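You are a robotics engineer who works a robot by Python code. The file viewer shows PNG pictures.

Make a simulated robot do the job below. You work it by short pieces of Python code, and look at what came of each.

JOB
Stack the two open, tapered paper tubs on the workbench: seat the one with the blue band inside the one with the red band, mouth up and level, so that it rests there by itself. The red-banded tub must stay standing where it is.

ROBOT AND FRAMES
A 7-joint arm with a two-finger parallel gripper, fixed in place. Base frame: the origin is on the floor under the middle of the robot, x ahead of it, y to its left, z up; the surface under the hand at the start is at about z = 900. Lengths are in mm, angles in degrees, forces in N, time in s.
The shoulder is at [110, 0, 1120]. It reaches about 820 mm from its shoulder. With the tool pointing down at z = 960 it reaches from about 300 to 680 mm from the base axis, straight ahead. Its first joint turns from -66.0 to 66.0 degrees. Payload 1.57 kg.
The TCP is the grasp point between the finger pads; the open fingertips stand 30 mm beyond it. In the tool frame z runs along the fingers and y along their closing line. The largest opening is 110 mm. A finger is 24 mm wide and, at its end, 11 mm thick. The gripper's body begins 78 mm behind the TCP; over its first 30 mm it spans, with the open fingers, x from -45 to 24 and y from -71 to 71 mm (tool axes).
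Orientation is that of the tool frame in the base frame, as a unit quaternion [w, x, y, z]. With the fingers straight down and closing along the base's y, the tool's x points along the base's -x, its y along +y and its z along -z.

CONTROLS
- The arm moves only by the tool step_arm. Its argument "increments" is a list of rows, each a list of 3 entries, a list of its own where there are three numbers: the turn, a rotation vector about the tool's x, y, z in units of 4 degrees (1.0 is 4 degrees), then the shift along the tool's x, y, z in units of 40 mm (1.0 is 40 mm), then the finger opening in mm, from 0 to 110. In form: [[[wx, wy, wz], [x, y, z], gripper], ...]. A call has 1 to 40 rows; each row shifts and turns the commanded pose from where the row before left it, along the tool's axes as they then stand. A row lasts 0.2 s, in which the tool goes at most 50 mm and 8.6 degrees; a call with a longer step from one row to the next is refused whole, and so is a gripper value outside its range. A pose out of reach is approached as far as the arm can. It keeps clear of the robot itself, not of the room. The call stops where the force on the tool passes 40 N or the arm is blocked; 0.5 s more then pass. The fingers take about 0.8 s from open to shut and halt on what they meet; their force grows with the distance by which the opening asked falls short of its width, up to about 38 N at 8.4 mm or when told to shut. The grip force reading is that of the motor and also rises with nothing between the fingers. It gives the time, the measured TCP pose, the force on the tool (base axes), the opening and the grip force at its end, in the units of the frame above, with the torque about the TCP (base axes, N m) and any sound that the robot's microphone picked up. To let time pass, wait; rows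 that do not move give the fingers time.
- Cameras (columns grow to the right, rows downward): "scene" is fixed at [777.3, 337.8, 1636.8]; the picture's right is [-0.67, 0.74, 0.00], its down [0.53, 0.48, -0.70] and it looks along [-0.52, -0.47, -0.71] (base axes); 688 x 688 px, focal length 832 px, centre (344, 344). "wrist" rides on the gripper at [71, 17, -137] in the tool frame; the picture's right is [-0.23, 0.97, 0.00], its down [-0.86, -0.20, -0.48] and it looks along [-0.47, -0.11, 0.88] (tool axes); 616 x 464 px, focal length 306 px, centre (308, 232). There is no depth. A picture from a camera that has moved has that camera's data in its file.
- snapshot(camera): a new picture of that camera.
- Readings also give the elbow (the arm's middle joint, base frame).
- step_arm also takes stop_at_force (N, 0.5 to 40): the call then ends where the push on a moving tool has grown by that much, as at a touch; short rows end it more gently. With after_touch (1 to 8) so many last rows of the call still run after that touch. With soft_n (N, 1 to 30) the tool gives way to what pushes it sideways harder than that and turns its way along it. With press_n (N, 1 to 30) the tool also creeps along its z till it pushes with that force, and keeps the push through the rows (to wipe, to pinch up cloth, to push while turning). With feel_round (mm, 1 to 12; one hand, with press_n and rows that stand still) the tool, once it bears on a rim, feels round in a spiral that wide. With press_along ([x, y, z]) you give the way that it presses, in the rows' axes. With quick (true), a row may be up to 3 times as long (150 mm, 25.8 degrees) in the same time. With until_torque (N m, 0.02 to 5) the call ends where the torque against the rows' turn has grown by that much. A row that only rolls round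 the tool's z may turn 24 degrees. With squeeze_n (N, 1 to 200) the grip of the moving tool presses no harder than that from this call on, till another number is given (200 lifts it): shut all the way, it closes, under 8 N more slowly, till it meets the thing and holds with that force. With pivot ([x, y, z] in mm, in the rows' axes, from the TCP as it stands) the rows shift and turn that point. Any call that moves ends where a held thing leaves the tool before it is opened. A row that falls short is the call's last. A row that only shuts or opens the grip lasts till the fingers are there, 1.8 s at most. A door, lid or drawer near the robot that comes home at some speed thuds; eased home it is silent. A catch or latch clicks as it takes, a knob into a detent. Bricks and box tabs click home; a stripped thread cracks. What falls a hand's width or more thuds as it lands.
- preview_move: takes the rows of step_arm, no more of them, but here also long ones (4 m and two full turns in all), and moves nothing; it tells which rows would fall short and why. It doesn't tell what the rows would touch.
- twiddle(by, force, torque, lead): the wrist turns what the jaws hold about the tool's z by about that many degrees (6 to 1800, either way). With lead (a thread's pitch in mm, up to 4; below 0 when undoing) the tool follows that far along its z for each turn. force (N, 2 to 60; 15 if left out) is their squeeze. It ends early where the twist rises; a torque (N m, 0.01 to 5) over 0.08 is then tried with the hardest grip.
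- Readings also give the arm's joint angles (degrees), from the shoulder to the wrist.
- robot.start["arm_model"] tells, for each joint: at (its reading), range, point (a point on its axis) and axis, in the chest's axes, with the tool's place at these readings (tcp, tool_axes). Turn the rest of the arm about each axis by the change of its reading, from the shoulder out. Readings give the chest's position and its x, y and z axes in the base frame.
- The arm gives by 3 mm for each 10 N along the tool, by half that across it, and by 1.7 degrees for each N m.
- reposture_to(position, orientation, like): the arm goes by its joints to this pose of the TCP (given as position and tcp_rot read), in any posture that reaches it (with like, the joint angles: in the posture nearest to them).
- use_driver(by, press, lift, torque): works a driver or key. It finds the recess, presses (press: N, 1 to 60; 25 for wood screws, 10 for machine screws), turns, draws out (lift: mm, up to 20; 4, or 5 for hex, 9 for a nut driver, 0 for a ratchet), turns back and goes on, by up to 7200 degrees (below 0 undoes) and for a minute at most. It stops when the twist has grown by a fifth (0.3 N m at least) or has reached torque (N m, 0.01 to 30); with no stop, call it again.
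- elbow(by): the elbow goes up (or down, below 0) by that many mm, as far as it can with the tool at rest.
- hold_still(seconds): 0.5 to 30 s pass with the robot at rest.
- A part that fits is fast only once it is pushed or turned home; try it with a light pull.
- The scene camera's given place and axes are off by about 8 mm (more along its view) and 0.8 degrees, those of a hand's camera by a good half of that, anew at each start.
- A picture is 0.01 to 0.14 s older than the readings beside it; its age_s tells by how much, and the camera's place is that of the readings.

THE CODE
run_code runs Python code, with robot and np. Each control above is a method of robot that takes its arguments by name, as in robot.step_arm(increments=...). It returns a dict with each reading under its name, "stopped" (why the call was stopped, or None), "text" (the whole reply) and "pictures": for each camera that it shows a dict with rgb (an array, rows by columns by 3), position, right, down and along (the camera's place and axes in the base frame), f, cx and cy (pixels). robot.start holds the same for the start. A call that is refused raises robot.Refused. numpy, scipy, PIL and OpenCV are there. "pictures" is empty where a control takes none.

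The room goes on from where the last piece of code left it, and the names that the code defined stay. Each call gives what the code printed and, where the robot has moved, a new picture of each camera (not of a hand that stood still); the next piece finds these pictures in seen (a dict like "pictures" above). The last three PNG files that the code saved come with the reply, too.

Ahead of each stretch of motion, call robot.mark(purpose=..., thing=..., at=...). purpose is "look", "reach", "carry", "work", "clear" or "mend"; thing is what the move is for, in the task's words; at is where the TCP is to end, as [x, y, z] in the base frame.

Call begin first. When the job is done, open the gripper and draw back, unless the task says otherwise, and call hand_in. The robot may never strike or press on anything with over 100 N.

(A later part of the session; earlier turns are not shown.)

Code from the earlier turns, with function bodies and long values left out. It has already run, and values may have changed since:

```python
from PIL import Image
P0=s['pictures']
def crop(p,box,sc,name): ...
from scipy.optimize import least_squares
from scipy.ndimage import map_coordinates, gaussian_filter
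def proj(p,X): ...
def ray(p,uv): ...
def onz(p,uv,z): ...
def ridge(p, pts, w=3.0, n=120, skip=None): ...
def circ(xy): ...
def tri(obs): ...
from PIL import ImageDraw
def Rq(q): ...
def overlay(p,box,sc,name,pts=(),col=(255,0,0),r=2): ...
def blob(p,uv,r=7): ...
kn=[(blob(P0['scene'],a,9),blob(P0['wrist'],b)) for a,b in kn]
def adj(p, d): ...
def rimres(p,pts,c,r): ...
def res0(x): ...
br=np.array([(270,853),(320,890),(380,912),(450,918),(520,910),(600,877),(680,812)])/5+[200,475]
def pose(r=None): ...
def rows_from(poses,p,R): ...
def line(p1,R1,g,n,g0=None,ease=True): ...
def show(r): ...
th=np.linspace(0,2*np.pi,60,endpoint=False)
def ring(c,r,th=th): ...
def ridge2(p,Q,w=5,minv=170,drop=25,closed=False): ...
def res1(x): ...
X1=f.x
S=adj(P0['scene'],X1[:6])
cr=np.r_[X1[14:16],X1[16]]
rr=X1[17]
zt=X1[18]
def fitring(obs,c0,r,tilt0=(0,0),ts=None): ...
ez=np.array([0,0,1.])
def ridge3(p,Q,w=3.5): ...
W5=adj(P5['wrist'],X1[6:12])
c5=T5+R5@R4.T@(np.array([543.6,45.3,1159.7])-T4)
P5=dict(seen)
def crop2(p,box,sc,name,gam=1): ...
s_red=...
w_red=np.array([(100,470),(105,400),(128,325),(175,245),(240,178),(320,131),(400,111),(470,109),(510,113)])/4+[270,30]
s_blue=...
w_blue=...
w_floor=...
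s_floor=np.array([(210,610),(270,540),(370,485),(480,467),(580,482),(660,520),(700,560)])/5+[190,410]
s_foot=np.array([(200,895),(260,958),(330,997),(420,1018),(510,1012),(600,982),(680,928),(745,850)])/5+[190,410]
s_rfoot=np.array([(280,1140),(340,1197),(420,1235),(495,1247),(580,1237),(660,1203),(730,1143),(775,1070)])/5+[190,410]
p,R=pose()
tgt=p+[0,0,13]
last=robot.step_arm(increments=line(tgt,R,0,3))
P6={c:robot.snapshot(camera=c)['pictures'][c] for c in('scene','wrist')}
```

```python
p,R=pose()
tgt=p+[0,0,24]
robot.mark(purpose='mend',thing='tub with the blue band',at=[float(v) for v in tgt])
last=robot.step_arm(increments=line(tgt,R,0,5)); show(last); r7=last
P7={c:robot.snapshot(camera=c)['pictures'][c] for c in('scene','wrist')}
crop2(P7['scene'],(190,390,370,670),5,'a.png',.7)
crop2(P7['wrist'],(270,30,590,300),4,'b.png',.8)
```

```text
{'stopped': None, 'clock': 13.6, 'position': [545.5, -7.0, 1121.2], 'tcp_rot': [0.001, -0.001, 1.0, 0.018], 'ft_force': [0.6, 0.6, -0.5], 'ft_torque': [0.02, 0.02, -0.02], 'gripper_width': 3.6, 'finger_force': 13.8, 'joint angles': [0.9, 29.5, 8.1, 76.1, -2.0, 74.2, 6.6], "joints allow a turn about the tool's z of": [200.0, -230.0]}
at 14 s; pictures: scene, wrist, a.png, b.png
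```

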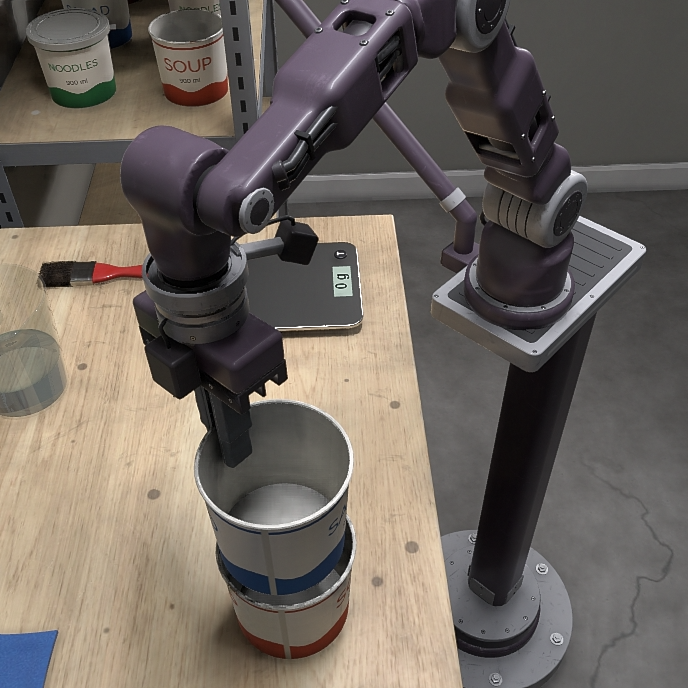

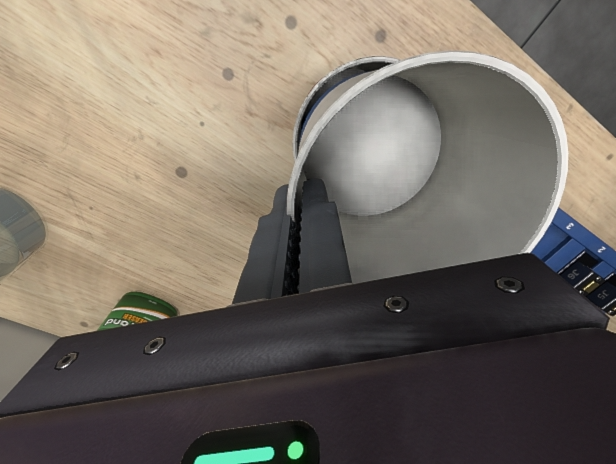

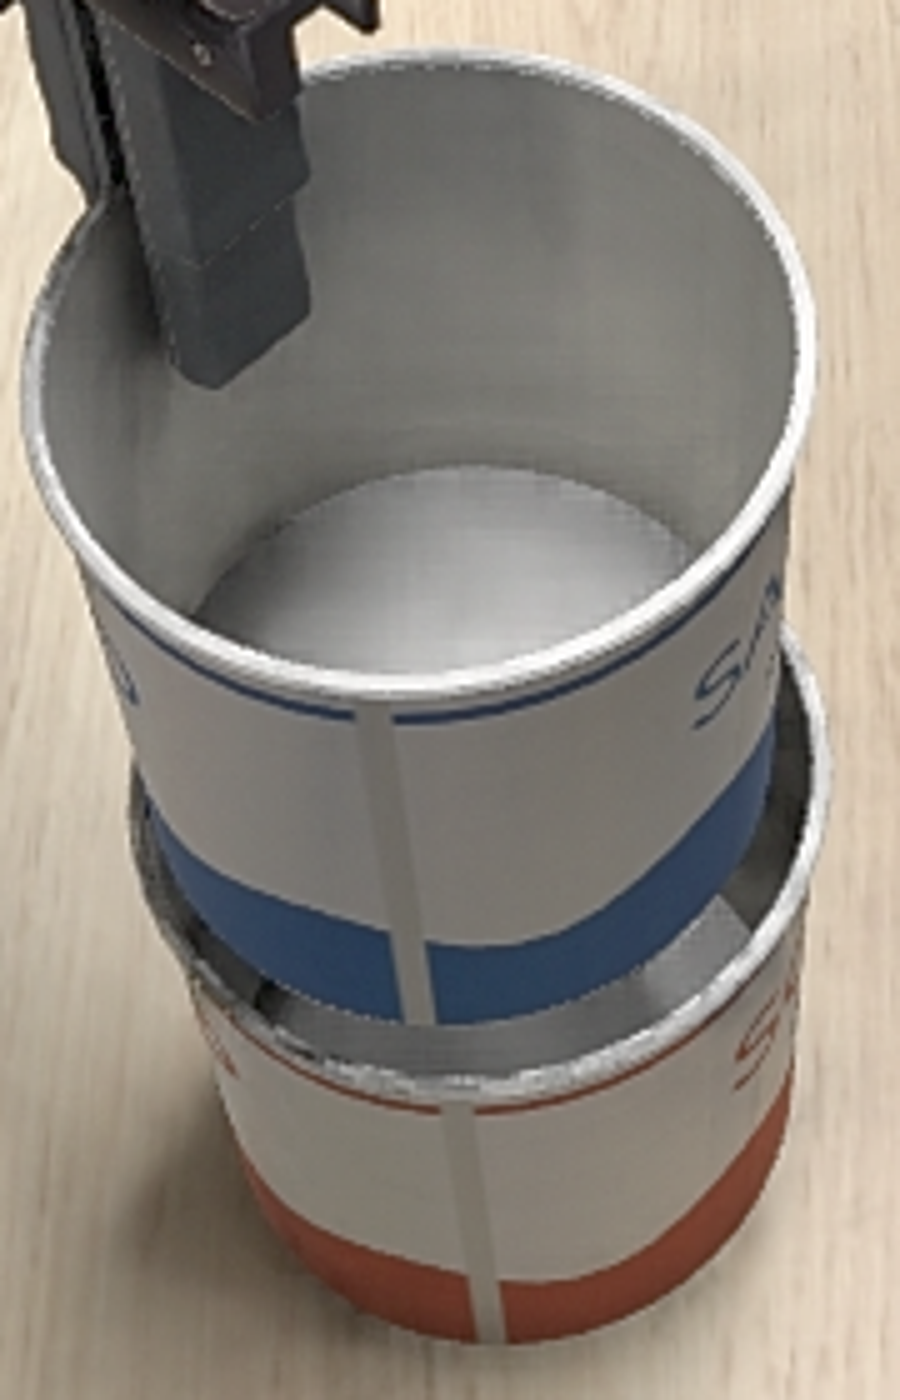

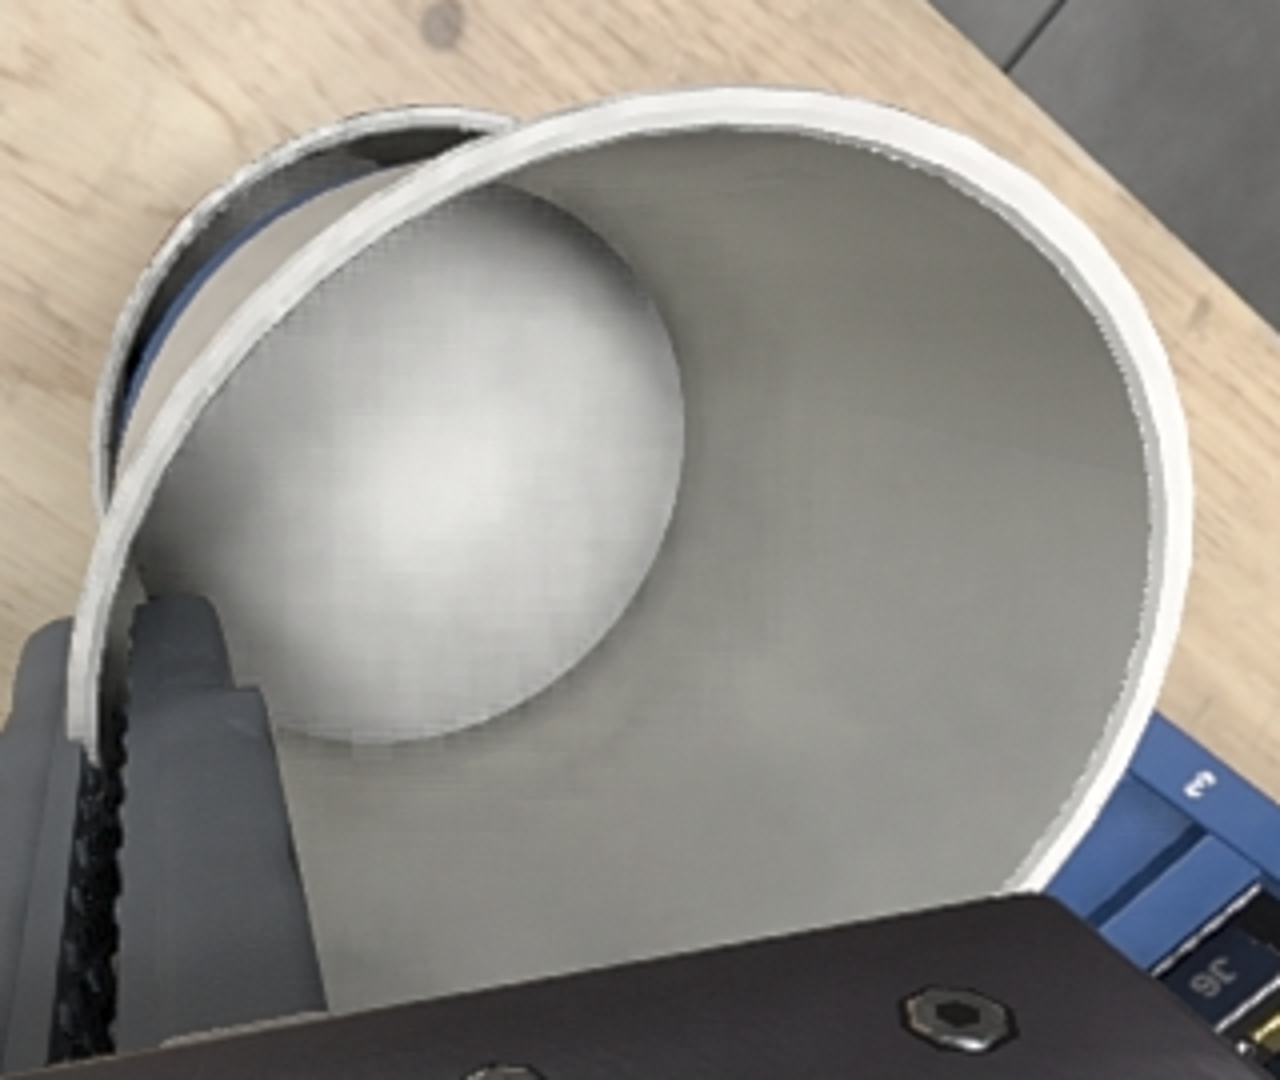

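```python
def avg(c,n=6):
    ps=[robot.snapshot(camera=c)['pictures'][c] for _ in range(n)]
    q=dict(ps[0]); q['rgb']=np.mean([p['rgb'] for p in ps],0).round().astype(np.uint8); return q
P7={c:avg(c) for c in('scene','wrist')}
T7,R7=pose(r7);W7=adj(P7['wrist'],X1[6:12])
o=[190,390];ow=[270,30]
s_red=np.array([(138,800),(150,880),(185,945),(250,1015),(320,1057),(400,1080),(460,1084),(560,1072),(650,1038),(730,980),(790,900),(818,820),(823,750),(805,665)])/5+o
w_red=np.array([(100,470),(106,400),(130,325),(177,245),(241,180),(320,134),(400,114),(460,113),(500,120)])/4+ow
s_blue=np.array([(95,215),(52,290),(33,380),(52,495),(120,590),(225,657),(375,686),(510,668),(640,607),(745,510),(803,385),(795,275),(740,170),(650,100),(550,64),(450,56),(350,66)])/5+o
w_blue=np.array([(82,700),(95,590),(135,468),(220,343),(340,232),(500,148),(640,112),(780,107),(920,135),(1050,217),(1140,345),(1172,495),(1157,645),(1098,785),(1030,878)])/4+ow
w_floor=np.array([(520,187),(600,237),(660,322),(684,420),(668,535),(610,641),(520,714),(400,743),(300,733),(145,585)])/4+ow
s_floor=np.array([(195,612),(260,540),(370,482),(480,465),(580,482),(660,520),(690,550)])/5+o
s_foot=np.array([(185,895),(245,962),(320,1003),(415,1024),(505,1019),(600,987),(680,928),(745,843)])/5+o
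w_foot=np.array([(130,385),(160,325),(200,272),(250,226),(300,195)])/4+ow
def snapedge(p,pts,w=1.6):
    g=gaussian_filter(p['rgb'].astype(float),(.5,.5,0)); out=[]
    Tn=np.gradient(pts,axis=0); N=np.c_[Tn[:,1],-Tn[:,0]]; N/=np.linalg.norm(N,axis=1)[:,None]
    ss=np.linspace(-w,w,33)
    for q,nn in zip(pts,N):
        L=q+ss[:,None]*nn
        v=np.stack([map_coordinates(g[...,k],[L[:,1]-.5,L[:,0]-.5],order=3) for k in range(3)],1)
        d=np.linalg.norm(np.gradient(v,axis=0),axis=1); out.append(L[d.argmax()])
    return np.array(out)
def cres(p,pts,c,n,r):
    rs=ray(p,pts); t=((c-p['position'])@n)/(rs@n); X=p['position']+t[:,None]*rs
    return (np.linalg.norm(X-c,axis=1)-r)*p['f']/t
def nrm(a,b):
    n=np.array([np.tan(np.radians(a)),np.tan(np.radians(b)),1]); return n/np.linalg.norm(n)
def res7(x):
    c=x[:3];n=nrm(*x[3:5]);c2=x[5:8];r,rf,rl,hl=x[8:12];W=adj(P7['wrist'],X1[6:12]+np.r_[x[12:15],0,0,0]);H=x[15]
    return np.concatenate([cres(S,s_blue,c,n,r),cres(W,w_blue,c,n,r)*.6,cres(S,s_red,c2,ez,r),cres(W,w_red,c2,ez,r),
      cres(S,s_foot,c-H*n,n,rf),cres(W,w_foot,c-H*n,n,rf),cres(S,s_floor,c-hl*n,n,rl),cres(W,w_floor,c-hl*n,n,rl),x[12:15]*.25,[(H-113.2)*.3]])
f=least_squares(res7,[545,47,1131,0,-1.5,544,48,1013,59.2,53.2,52,106,0,0,0,113.2]);x7=f.x
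print(x7.round(2),f.fun.std());n7=nrm(*x7[3:5]);foot7=x7[:3]-x7[15]*n7
print('foot',foot7.round(1),'foot-red',(foot7-x7[5:8]).round(1))
W=adj(P7['wrist'],X1[6:12]+np.r_[x7[12:15],0,0,0])
def ringn(c,n,r):
    a=np.cross(n,[0,1,0]);a/=np.linalg.norm(a);b=np.cross(n,a); return c+r*(np.cos(th)[:,None]*a+np.sin(th)[:,None]*b)
M=np.r_[ringn(x7[:3],n7,x7[8]),ringn(foot7,n7,x7[9]),ring(x7[5:8],x7[8])]
overlay(P7['scene'],(190,390,370,670),5,'a.png',proj(S,M))
overlay(P7['wrist'],(280,45,420,185),8,'b.png',proj(W,M))
```

```text
[ 546.02   46.59 1132.35   -0.38    0.1   545.05   49.38 1013.73   59.28   53.71   51.72  103.78   -0.02   -0.42    1.19  110.46] 0.5270288332717901
foot [ 546.8   46.4 1021.9] foot-red [ 1.7 -3.   8.2]
at 14 s; pictures: a.png, b.png
```

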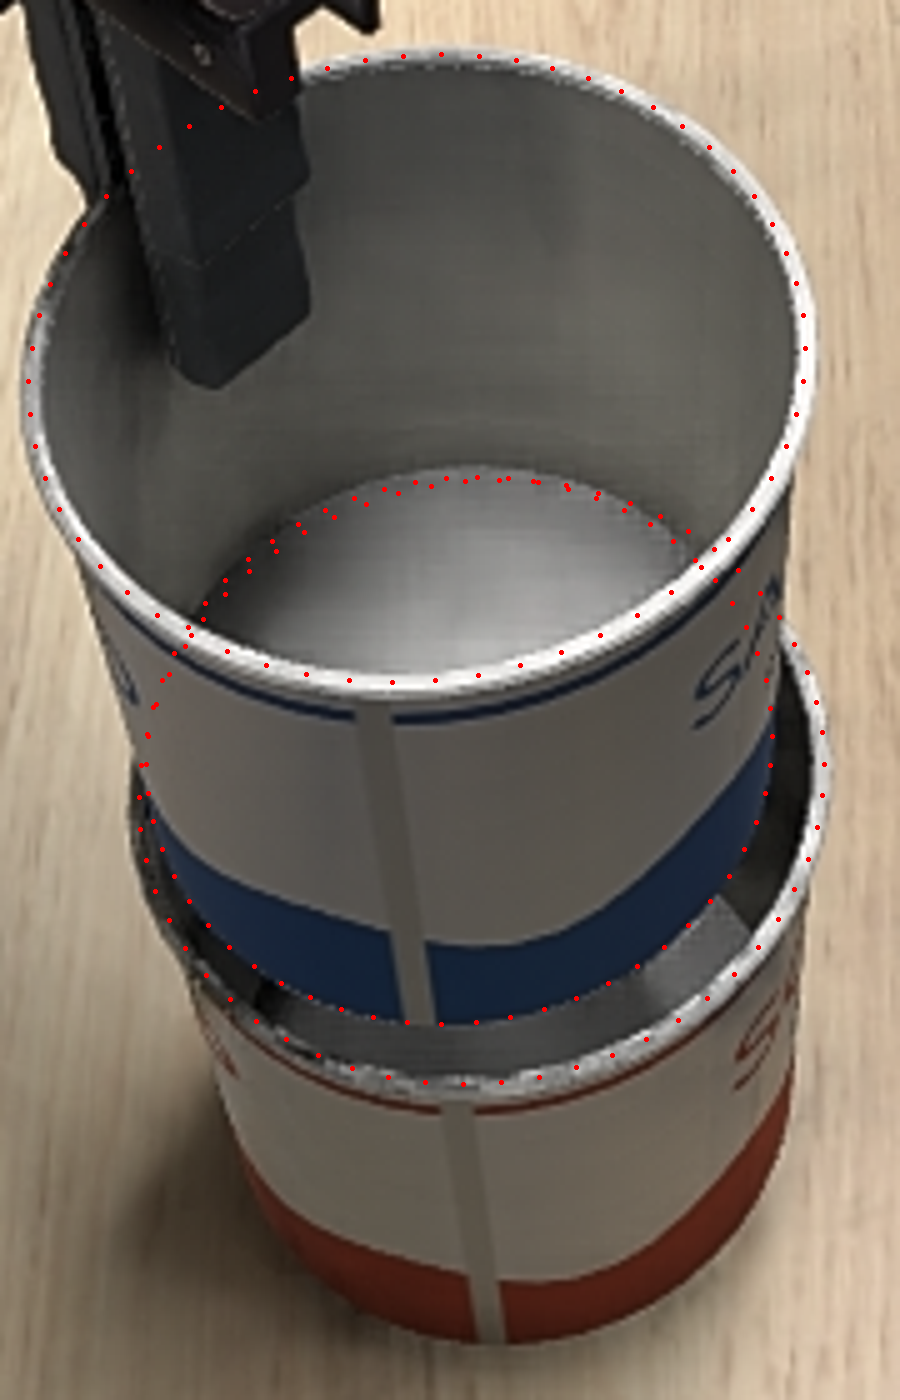

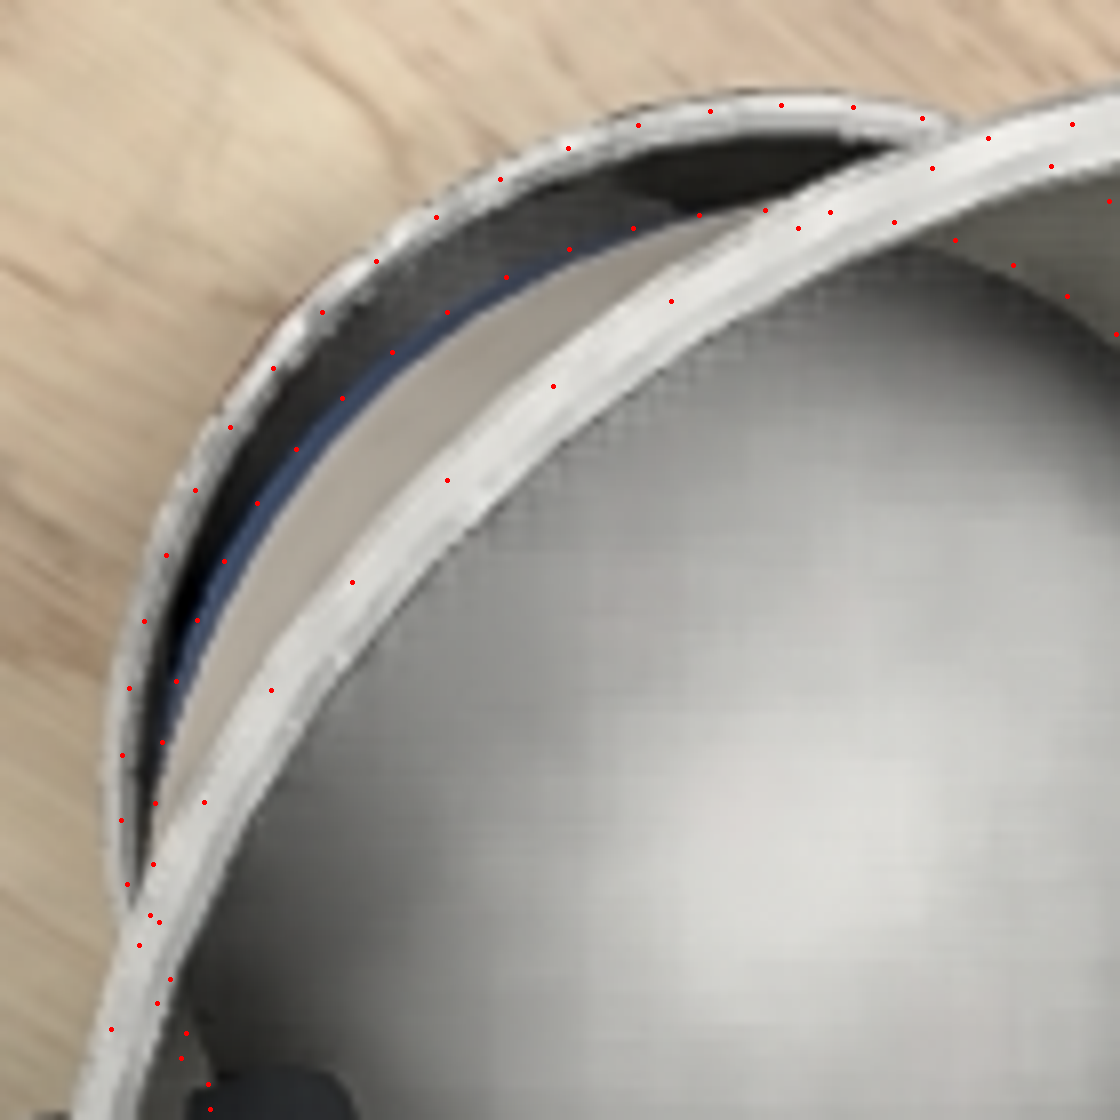

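```python
p,R=pose()
d=np.array([-1.7,3.6,0])
ps=[(p+d*.6+[0,0,-.5],R,0),(p+d+[0,0,-1.5],R,0)]+[(p+d+[0,0,-z],R,0) for z in(3.5,6,9,12,15,18)]
robot.mark(purpose='mend',thing='tub with the blue band',at=[float(v) for v in ps[-1][0]])
last=robot.step_arm(increments=rows_from(ps,p,R),stop_at_force=2.0); show(last); r8=last
P8={c:avg(c,3) for c in('scene','wrist')}
T8,R8=pose(r8);W=adj(P8['wrist'],X1[6:12]+np.r_[x7[12:15],0,0,0])
def moved(T,R):
    return T+R@R7.T@(x7[:3]-T7),R@R7.T@n7
c8,n8=moved(T8,R8);print(c8,c8-x7[15]*n8)
M=np.r_[ringn(c8,n8,x7[8]),ringn(c8-x7[15]*n8,n8,x7[9]),ring(x7[5:8],x7[8])]
overlay(P8['scene'],(190,390,370,670),5,'a.png',proj(S,M))
overlay(P8['wrist'],(280,45,420,185),8,'b.png',proj(W,M))
```

```text
{'stopped': "stopped in row 6: the force on the tool changed by as much as was asked; the commanded pose now lies on the row's line, as far along as the tool got", 'clock': 15.4, 'position': [544.5, -4.5, 1114.1], 'tcp_rot': [0.0, -0.001, 1.0, 0.018], 'ft_force': [0.8, -0.1, 0.2], 'ft_torque': [-0.02, 0.0, 0.01], 'gripper_width': 3.6, 'finger_force': 13.9, 'joint angles': [0.4, 29.4, 7.9, 78.2, -1.9, 72.3, 7.0], "joints allow a turn about the tool's z of": [200.0, -230.0], 'stopped in row 6': "the force on the tool changed by as much as was asked; the commanded pose now lies on the row's line, as far along as the tool got"}
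[ 545.04235684   49.09086885 1125.25268734] [ 545.55863745   48.8998845  1014.79352135]
at 15 s; pictures: scene, wrist, a.png, b.png
```

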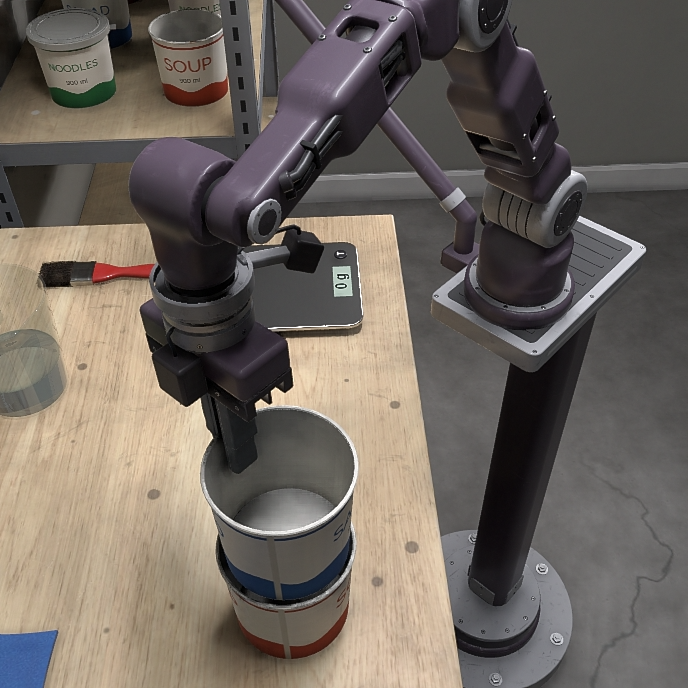

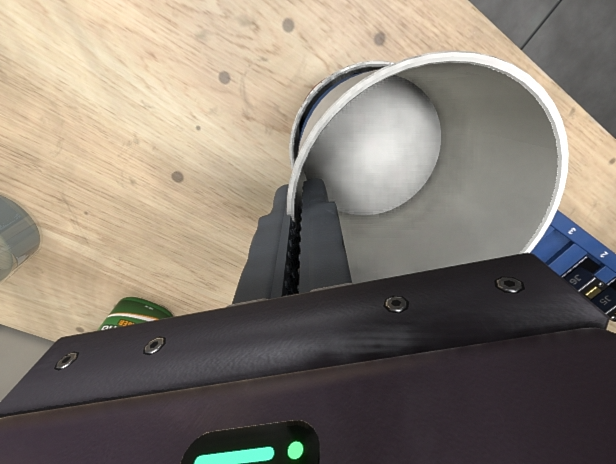

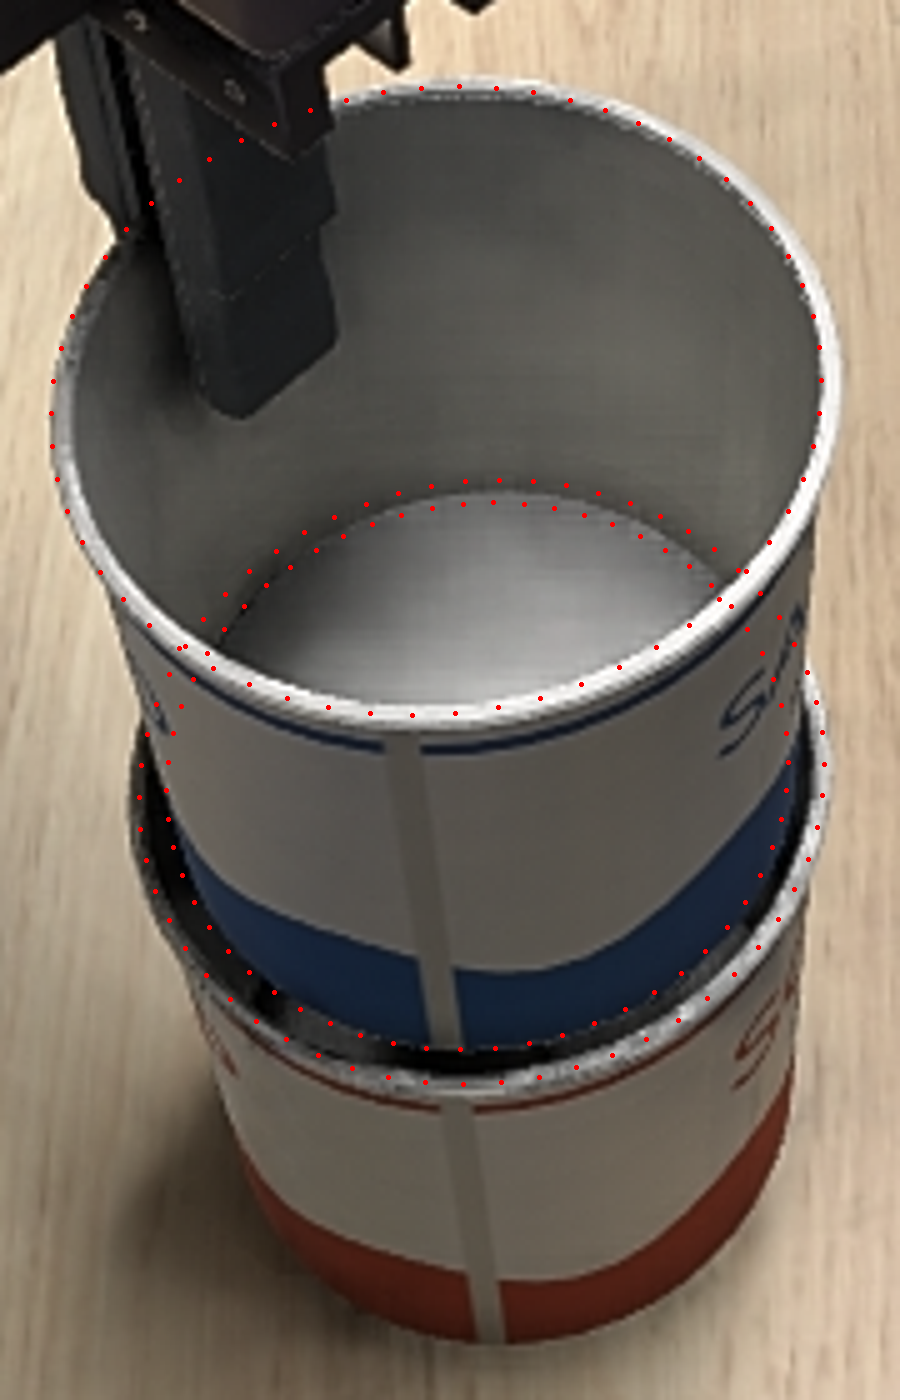

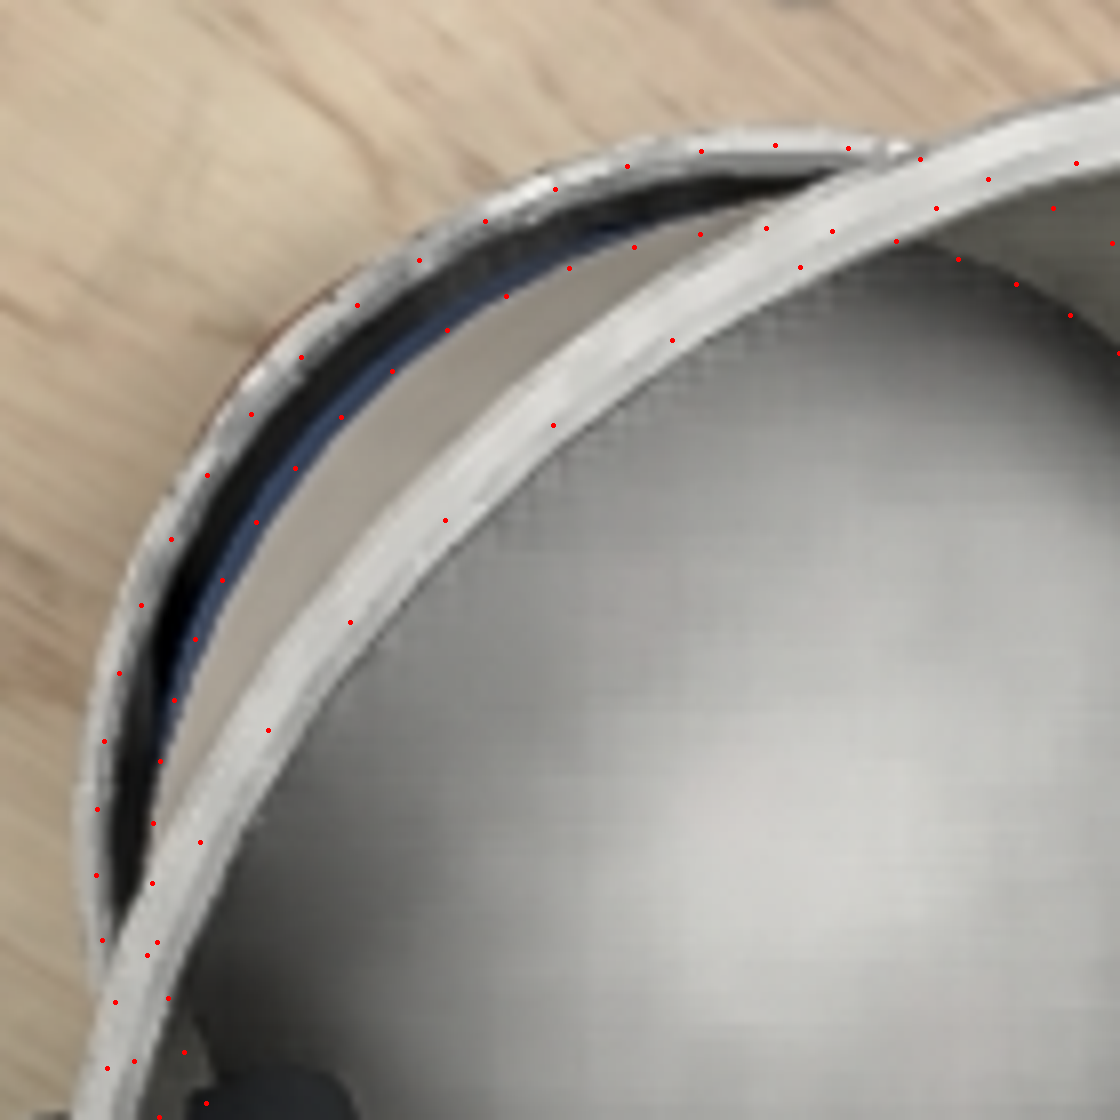

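```python
print(last['text'])
W8=adj(P8['wrist'],X1[6:12]+np.r_[x7[12:15],0,0,0]); S8=adj(P8['scene'],X1[:6])
def polar(p,c,r0=48,r1=66,gam=.6):
    a=np.radians(np.arange(0,360,.3)); r=np.linspace(r1,r0,int((r1-r0)*18)+1)
    X=np.stack([c[0]+r[:,None]*np.cos(a),c[1]+r[:,None]*np.sin(a),c[2]+0*r[:,None]*a],-1)
    uv=proj(p,X)
    im=np.stack([map_coordinates(p['rgb'][...,k].astype(float),[uv[...,1]-.5,uv[...,0]-.5],order=3) for k in range(3)],-1)
    im=Image.fromarray((255*(np.clip(im,0,255)/255)**gam).astype(np.uint8)); d=ImageDraw.Draw(im)
    for rv in range(r0+2,r1,2):
        y=(r1-rv)*18
        for x in range(0,1200,50): d.line([x,y,x+5,y],fill=(0,255,0))
        d.text((8,y-5),str(rv),fill=(255,255,0))
    for av in range(0,360,30): d.text((av/.3,0),str(av),fill=(255,0,0))
    return np.array(im)
Image.fromarray(np.vstack([polar(S8,x7[5:8]),polar(W8,x7[5:8]),polar(adj(P0['scene'],X1[:6]),x7[5:8])])).save('a.png')
crop2(P8['scene'],(205,510,370,630),8,'b.png',.6)
```

```text
clock: 15.4
position: [544.5, -4.5, 1114.1]
tcp_rot: [0.0, -0.001, 1.0, 0.018]
ft_force: [0.8, -0.1, 0.2]
ft_torque: [-0.02, 0.0, 0.01]
gripper_width: 3.6
finger_force: 13.9
joint angles: [0.4, 29.4, 7.9, 78.2, -1.9, 72.3, 7.0]
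elbow: [297.2, -0.2, 1398.1]
joints allow a turn about the tool's z of: [200.0, -230.0]
chest position: [110.1, 0.2, 1119.2]
chest axes: [[1.0, 0.0, 0.0], [0.0, 1.0, 0.0], [0.0, 0.0, 1.0]]
stopped in row 6: the force on the tool changed by as much as was asked; the commanded pose now lies on the row's line, as far along as the tool got
at 15 s; pictures: a.png, b.png
```

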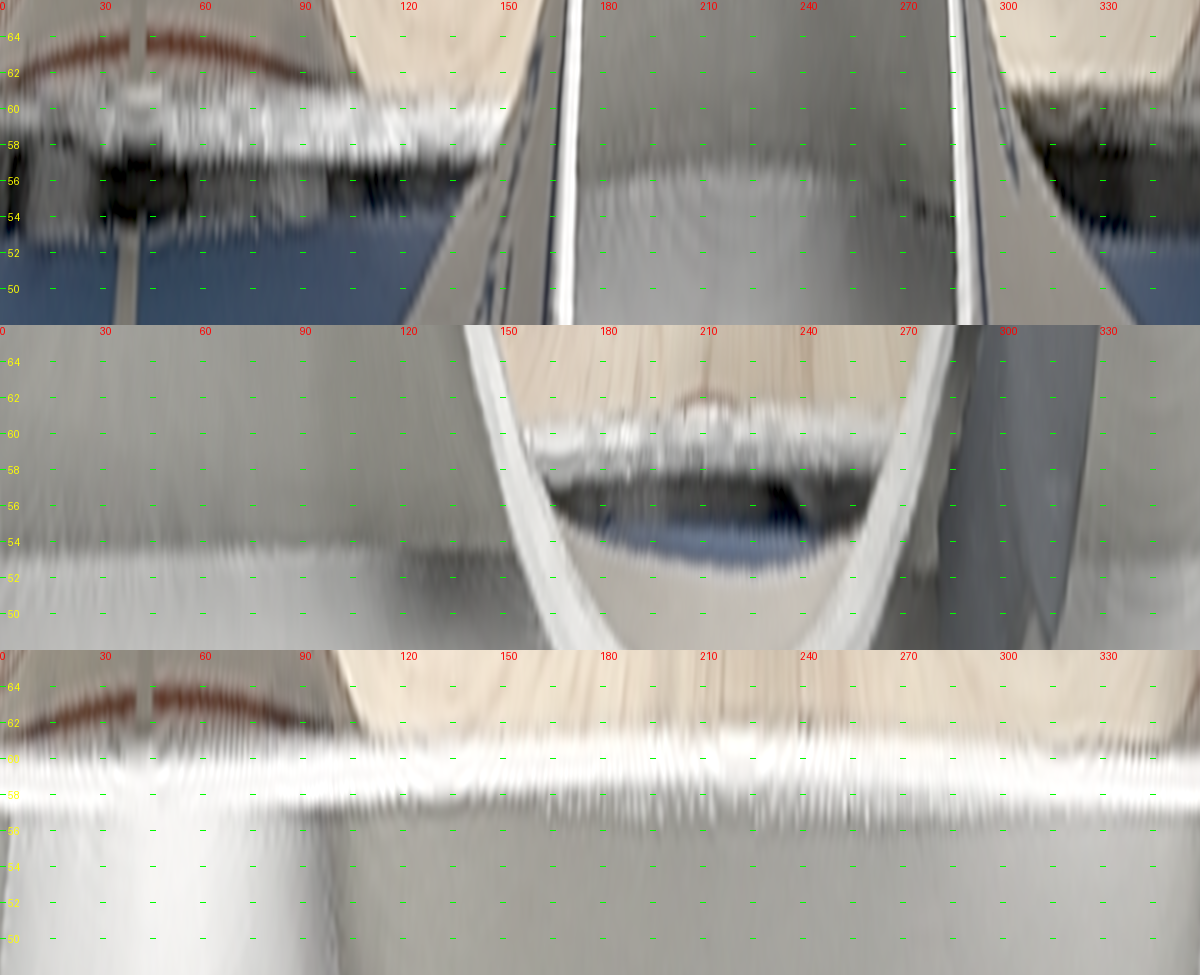

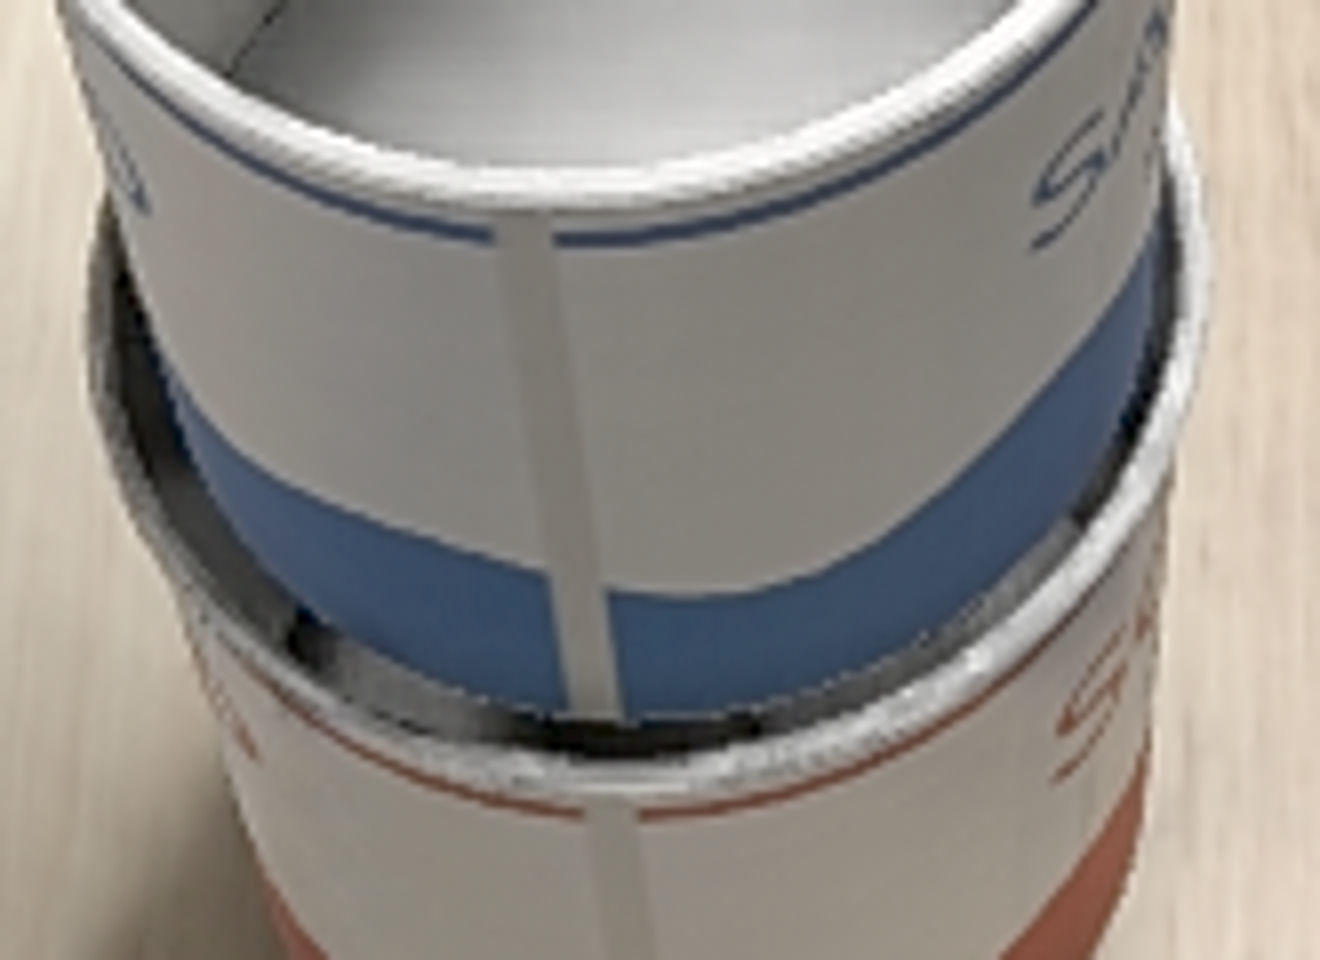

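```python
def look(r,tag=None):
    P={c:avg(c,3) for c in('scene','wrist')}
    W=adj(P['wrist'],X1[6:12]+np.r_[x7[12:15],0,0,0]); S_=adj(P['scene'],X1[:6])
    Image.fromarray(np.vstack([polar(S_,x7[5:8]),polar(W,x7[5:8])])).save('a.png')
    crop2(P['scene'],(190,390,370,670),5,'b.png',.7)
    return P
p,R=pose()
d=np.array([1.1,-.3,0])
ps=[(p+d*.7,R,0),(p+d,R,0)]+[(p+d+[0,0,-z],R,0) for z in(.5,1.5,3,4.5,6,8,10,12,14)]
robot.mark(purpose='carry',thing='tub with the blue band',at=[float(v) for v in ps[-1][0]])
last=robot.step_arm(increments=rows_from(ps,p,R),stop_at_force=3.0); show(last); r9=last
P9=look(r9)
```

```text
{'stopped': None, 'clock': 17.9, 'position': [544.5, -4.5, 1102.3], 'tcp_rot': [0.0, -0.001, 1.0, 0.018], 'ft_force': [-0.1, 0.4, -0.1], 'ft_torque': [0.0, 0.03, 0.0], 'gripper_width': 3.6, 'finger_force': 13.8, 'joint angles': [0.4, 30.1, 7.7, 80.0, -1.9, 69.8, 6.8], "joints allow a turn about the tool's z of": [200.0, -230.0]}
at 18 s; pictures: scene, wrist, a.png, b.png
```

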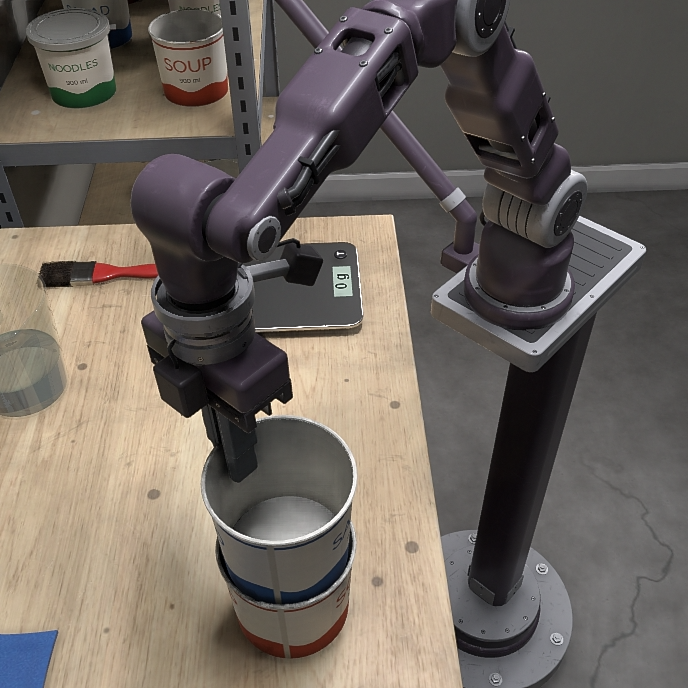

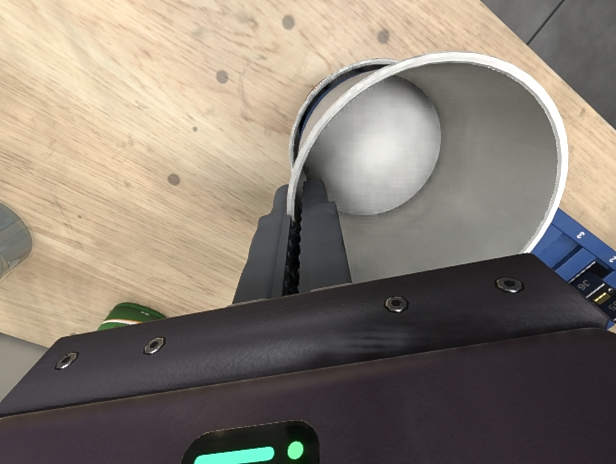

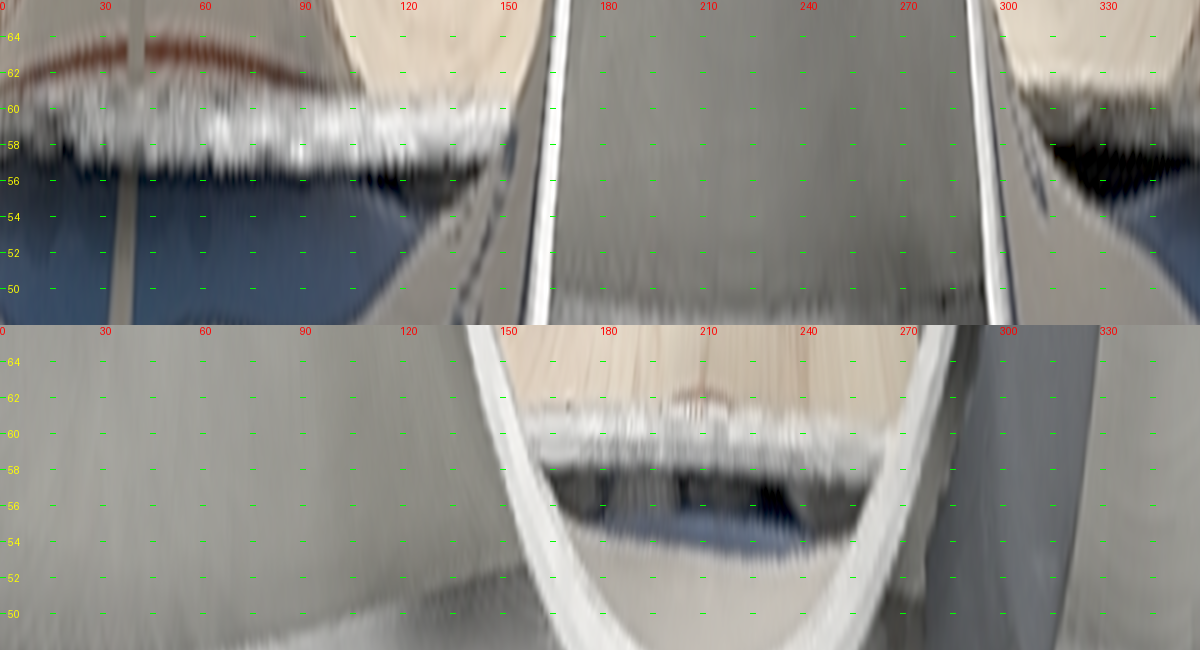

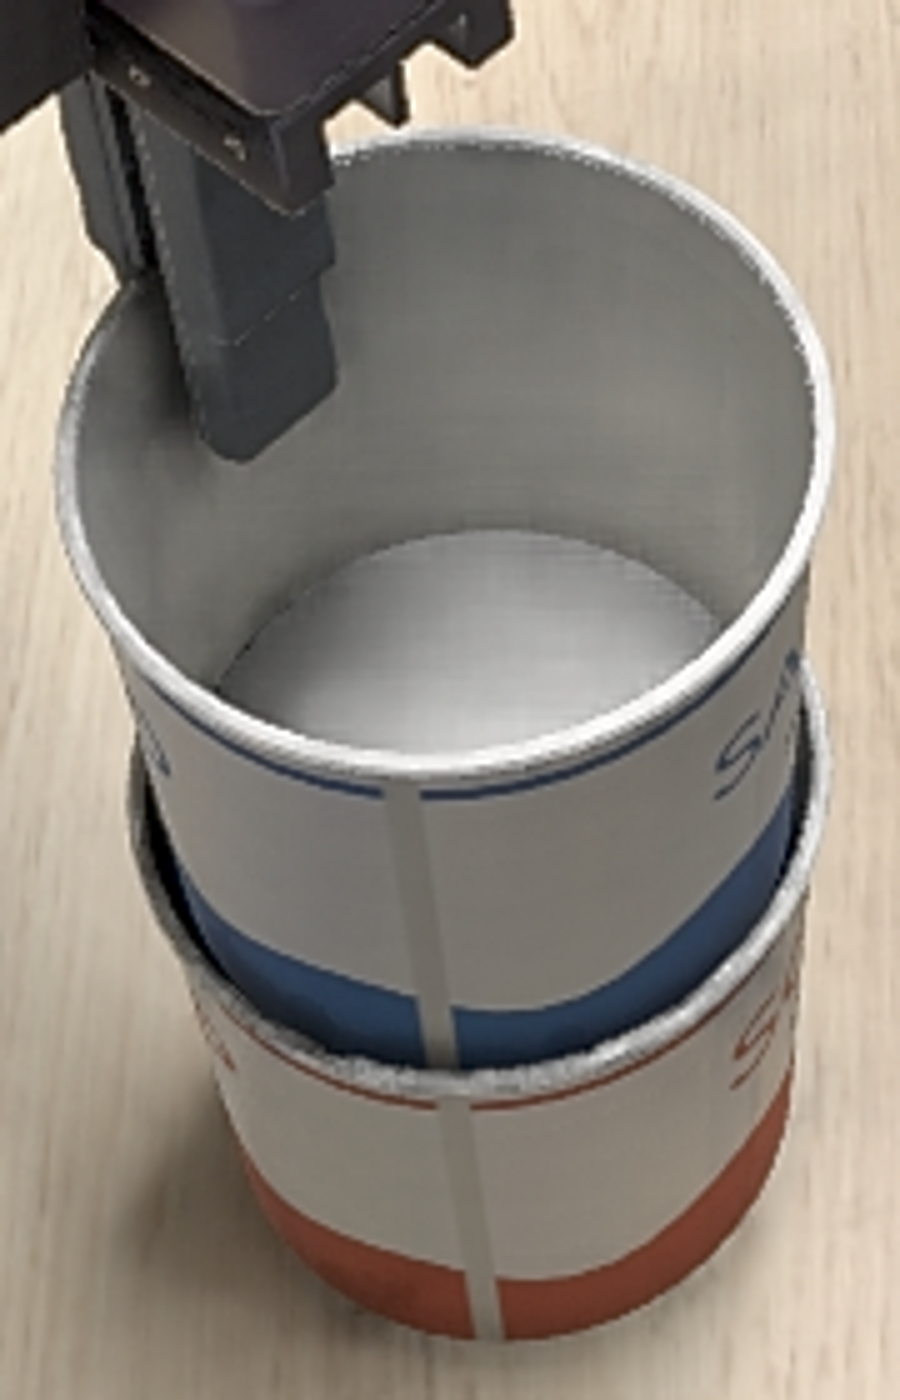

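```python
p,R=pose()
tgt=np.r_[p[:2],1049.0]
robot.mark(purpose='carry',thing='tub with the blue band',at=[float(v) for v in tgt])
last=robot.step_arm(increments=line(tgt,R,0,16,ease=False),stop_at_force=3.0); show(last); r10=last
P10=look(r10)
```

```text
{'stopped': "stopped in row 3: the force on the tool changed by as much as was asked; the commanded pose now lies on the row's line, as far along as the tool got", 'clock': 19.0, 'position': [543.4, -3.4, 1099.5], 'tcp_rot': [0.0, -0.001, 1.0, 0.018], 'ft_force': [0.0, -0.2, -0.6], 'ft_torque': [0.01, -0.01, -0.01], 'gripper_width': 3.6, 'finger_force': 14.1, 'joint angles': [0.2, 30.2, 7.6, 80.4, -1.9, 69.3, 6.9], "joints allow a turn about the tool's z of": [200.0, -230.0], 'stopped in row 3': "the force on the tool changed by as much as was asked; the commanded pose now lies on the row's line, as far along as the tool got"}
at 19 s; pictures: scene, wrist, a.png, b.png
```

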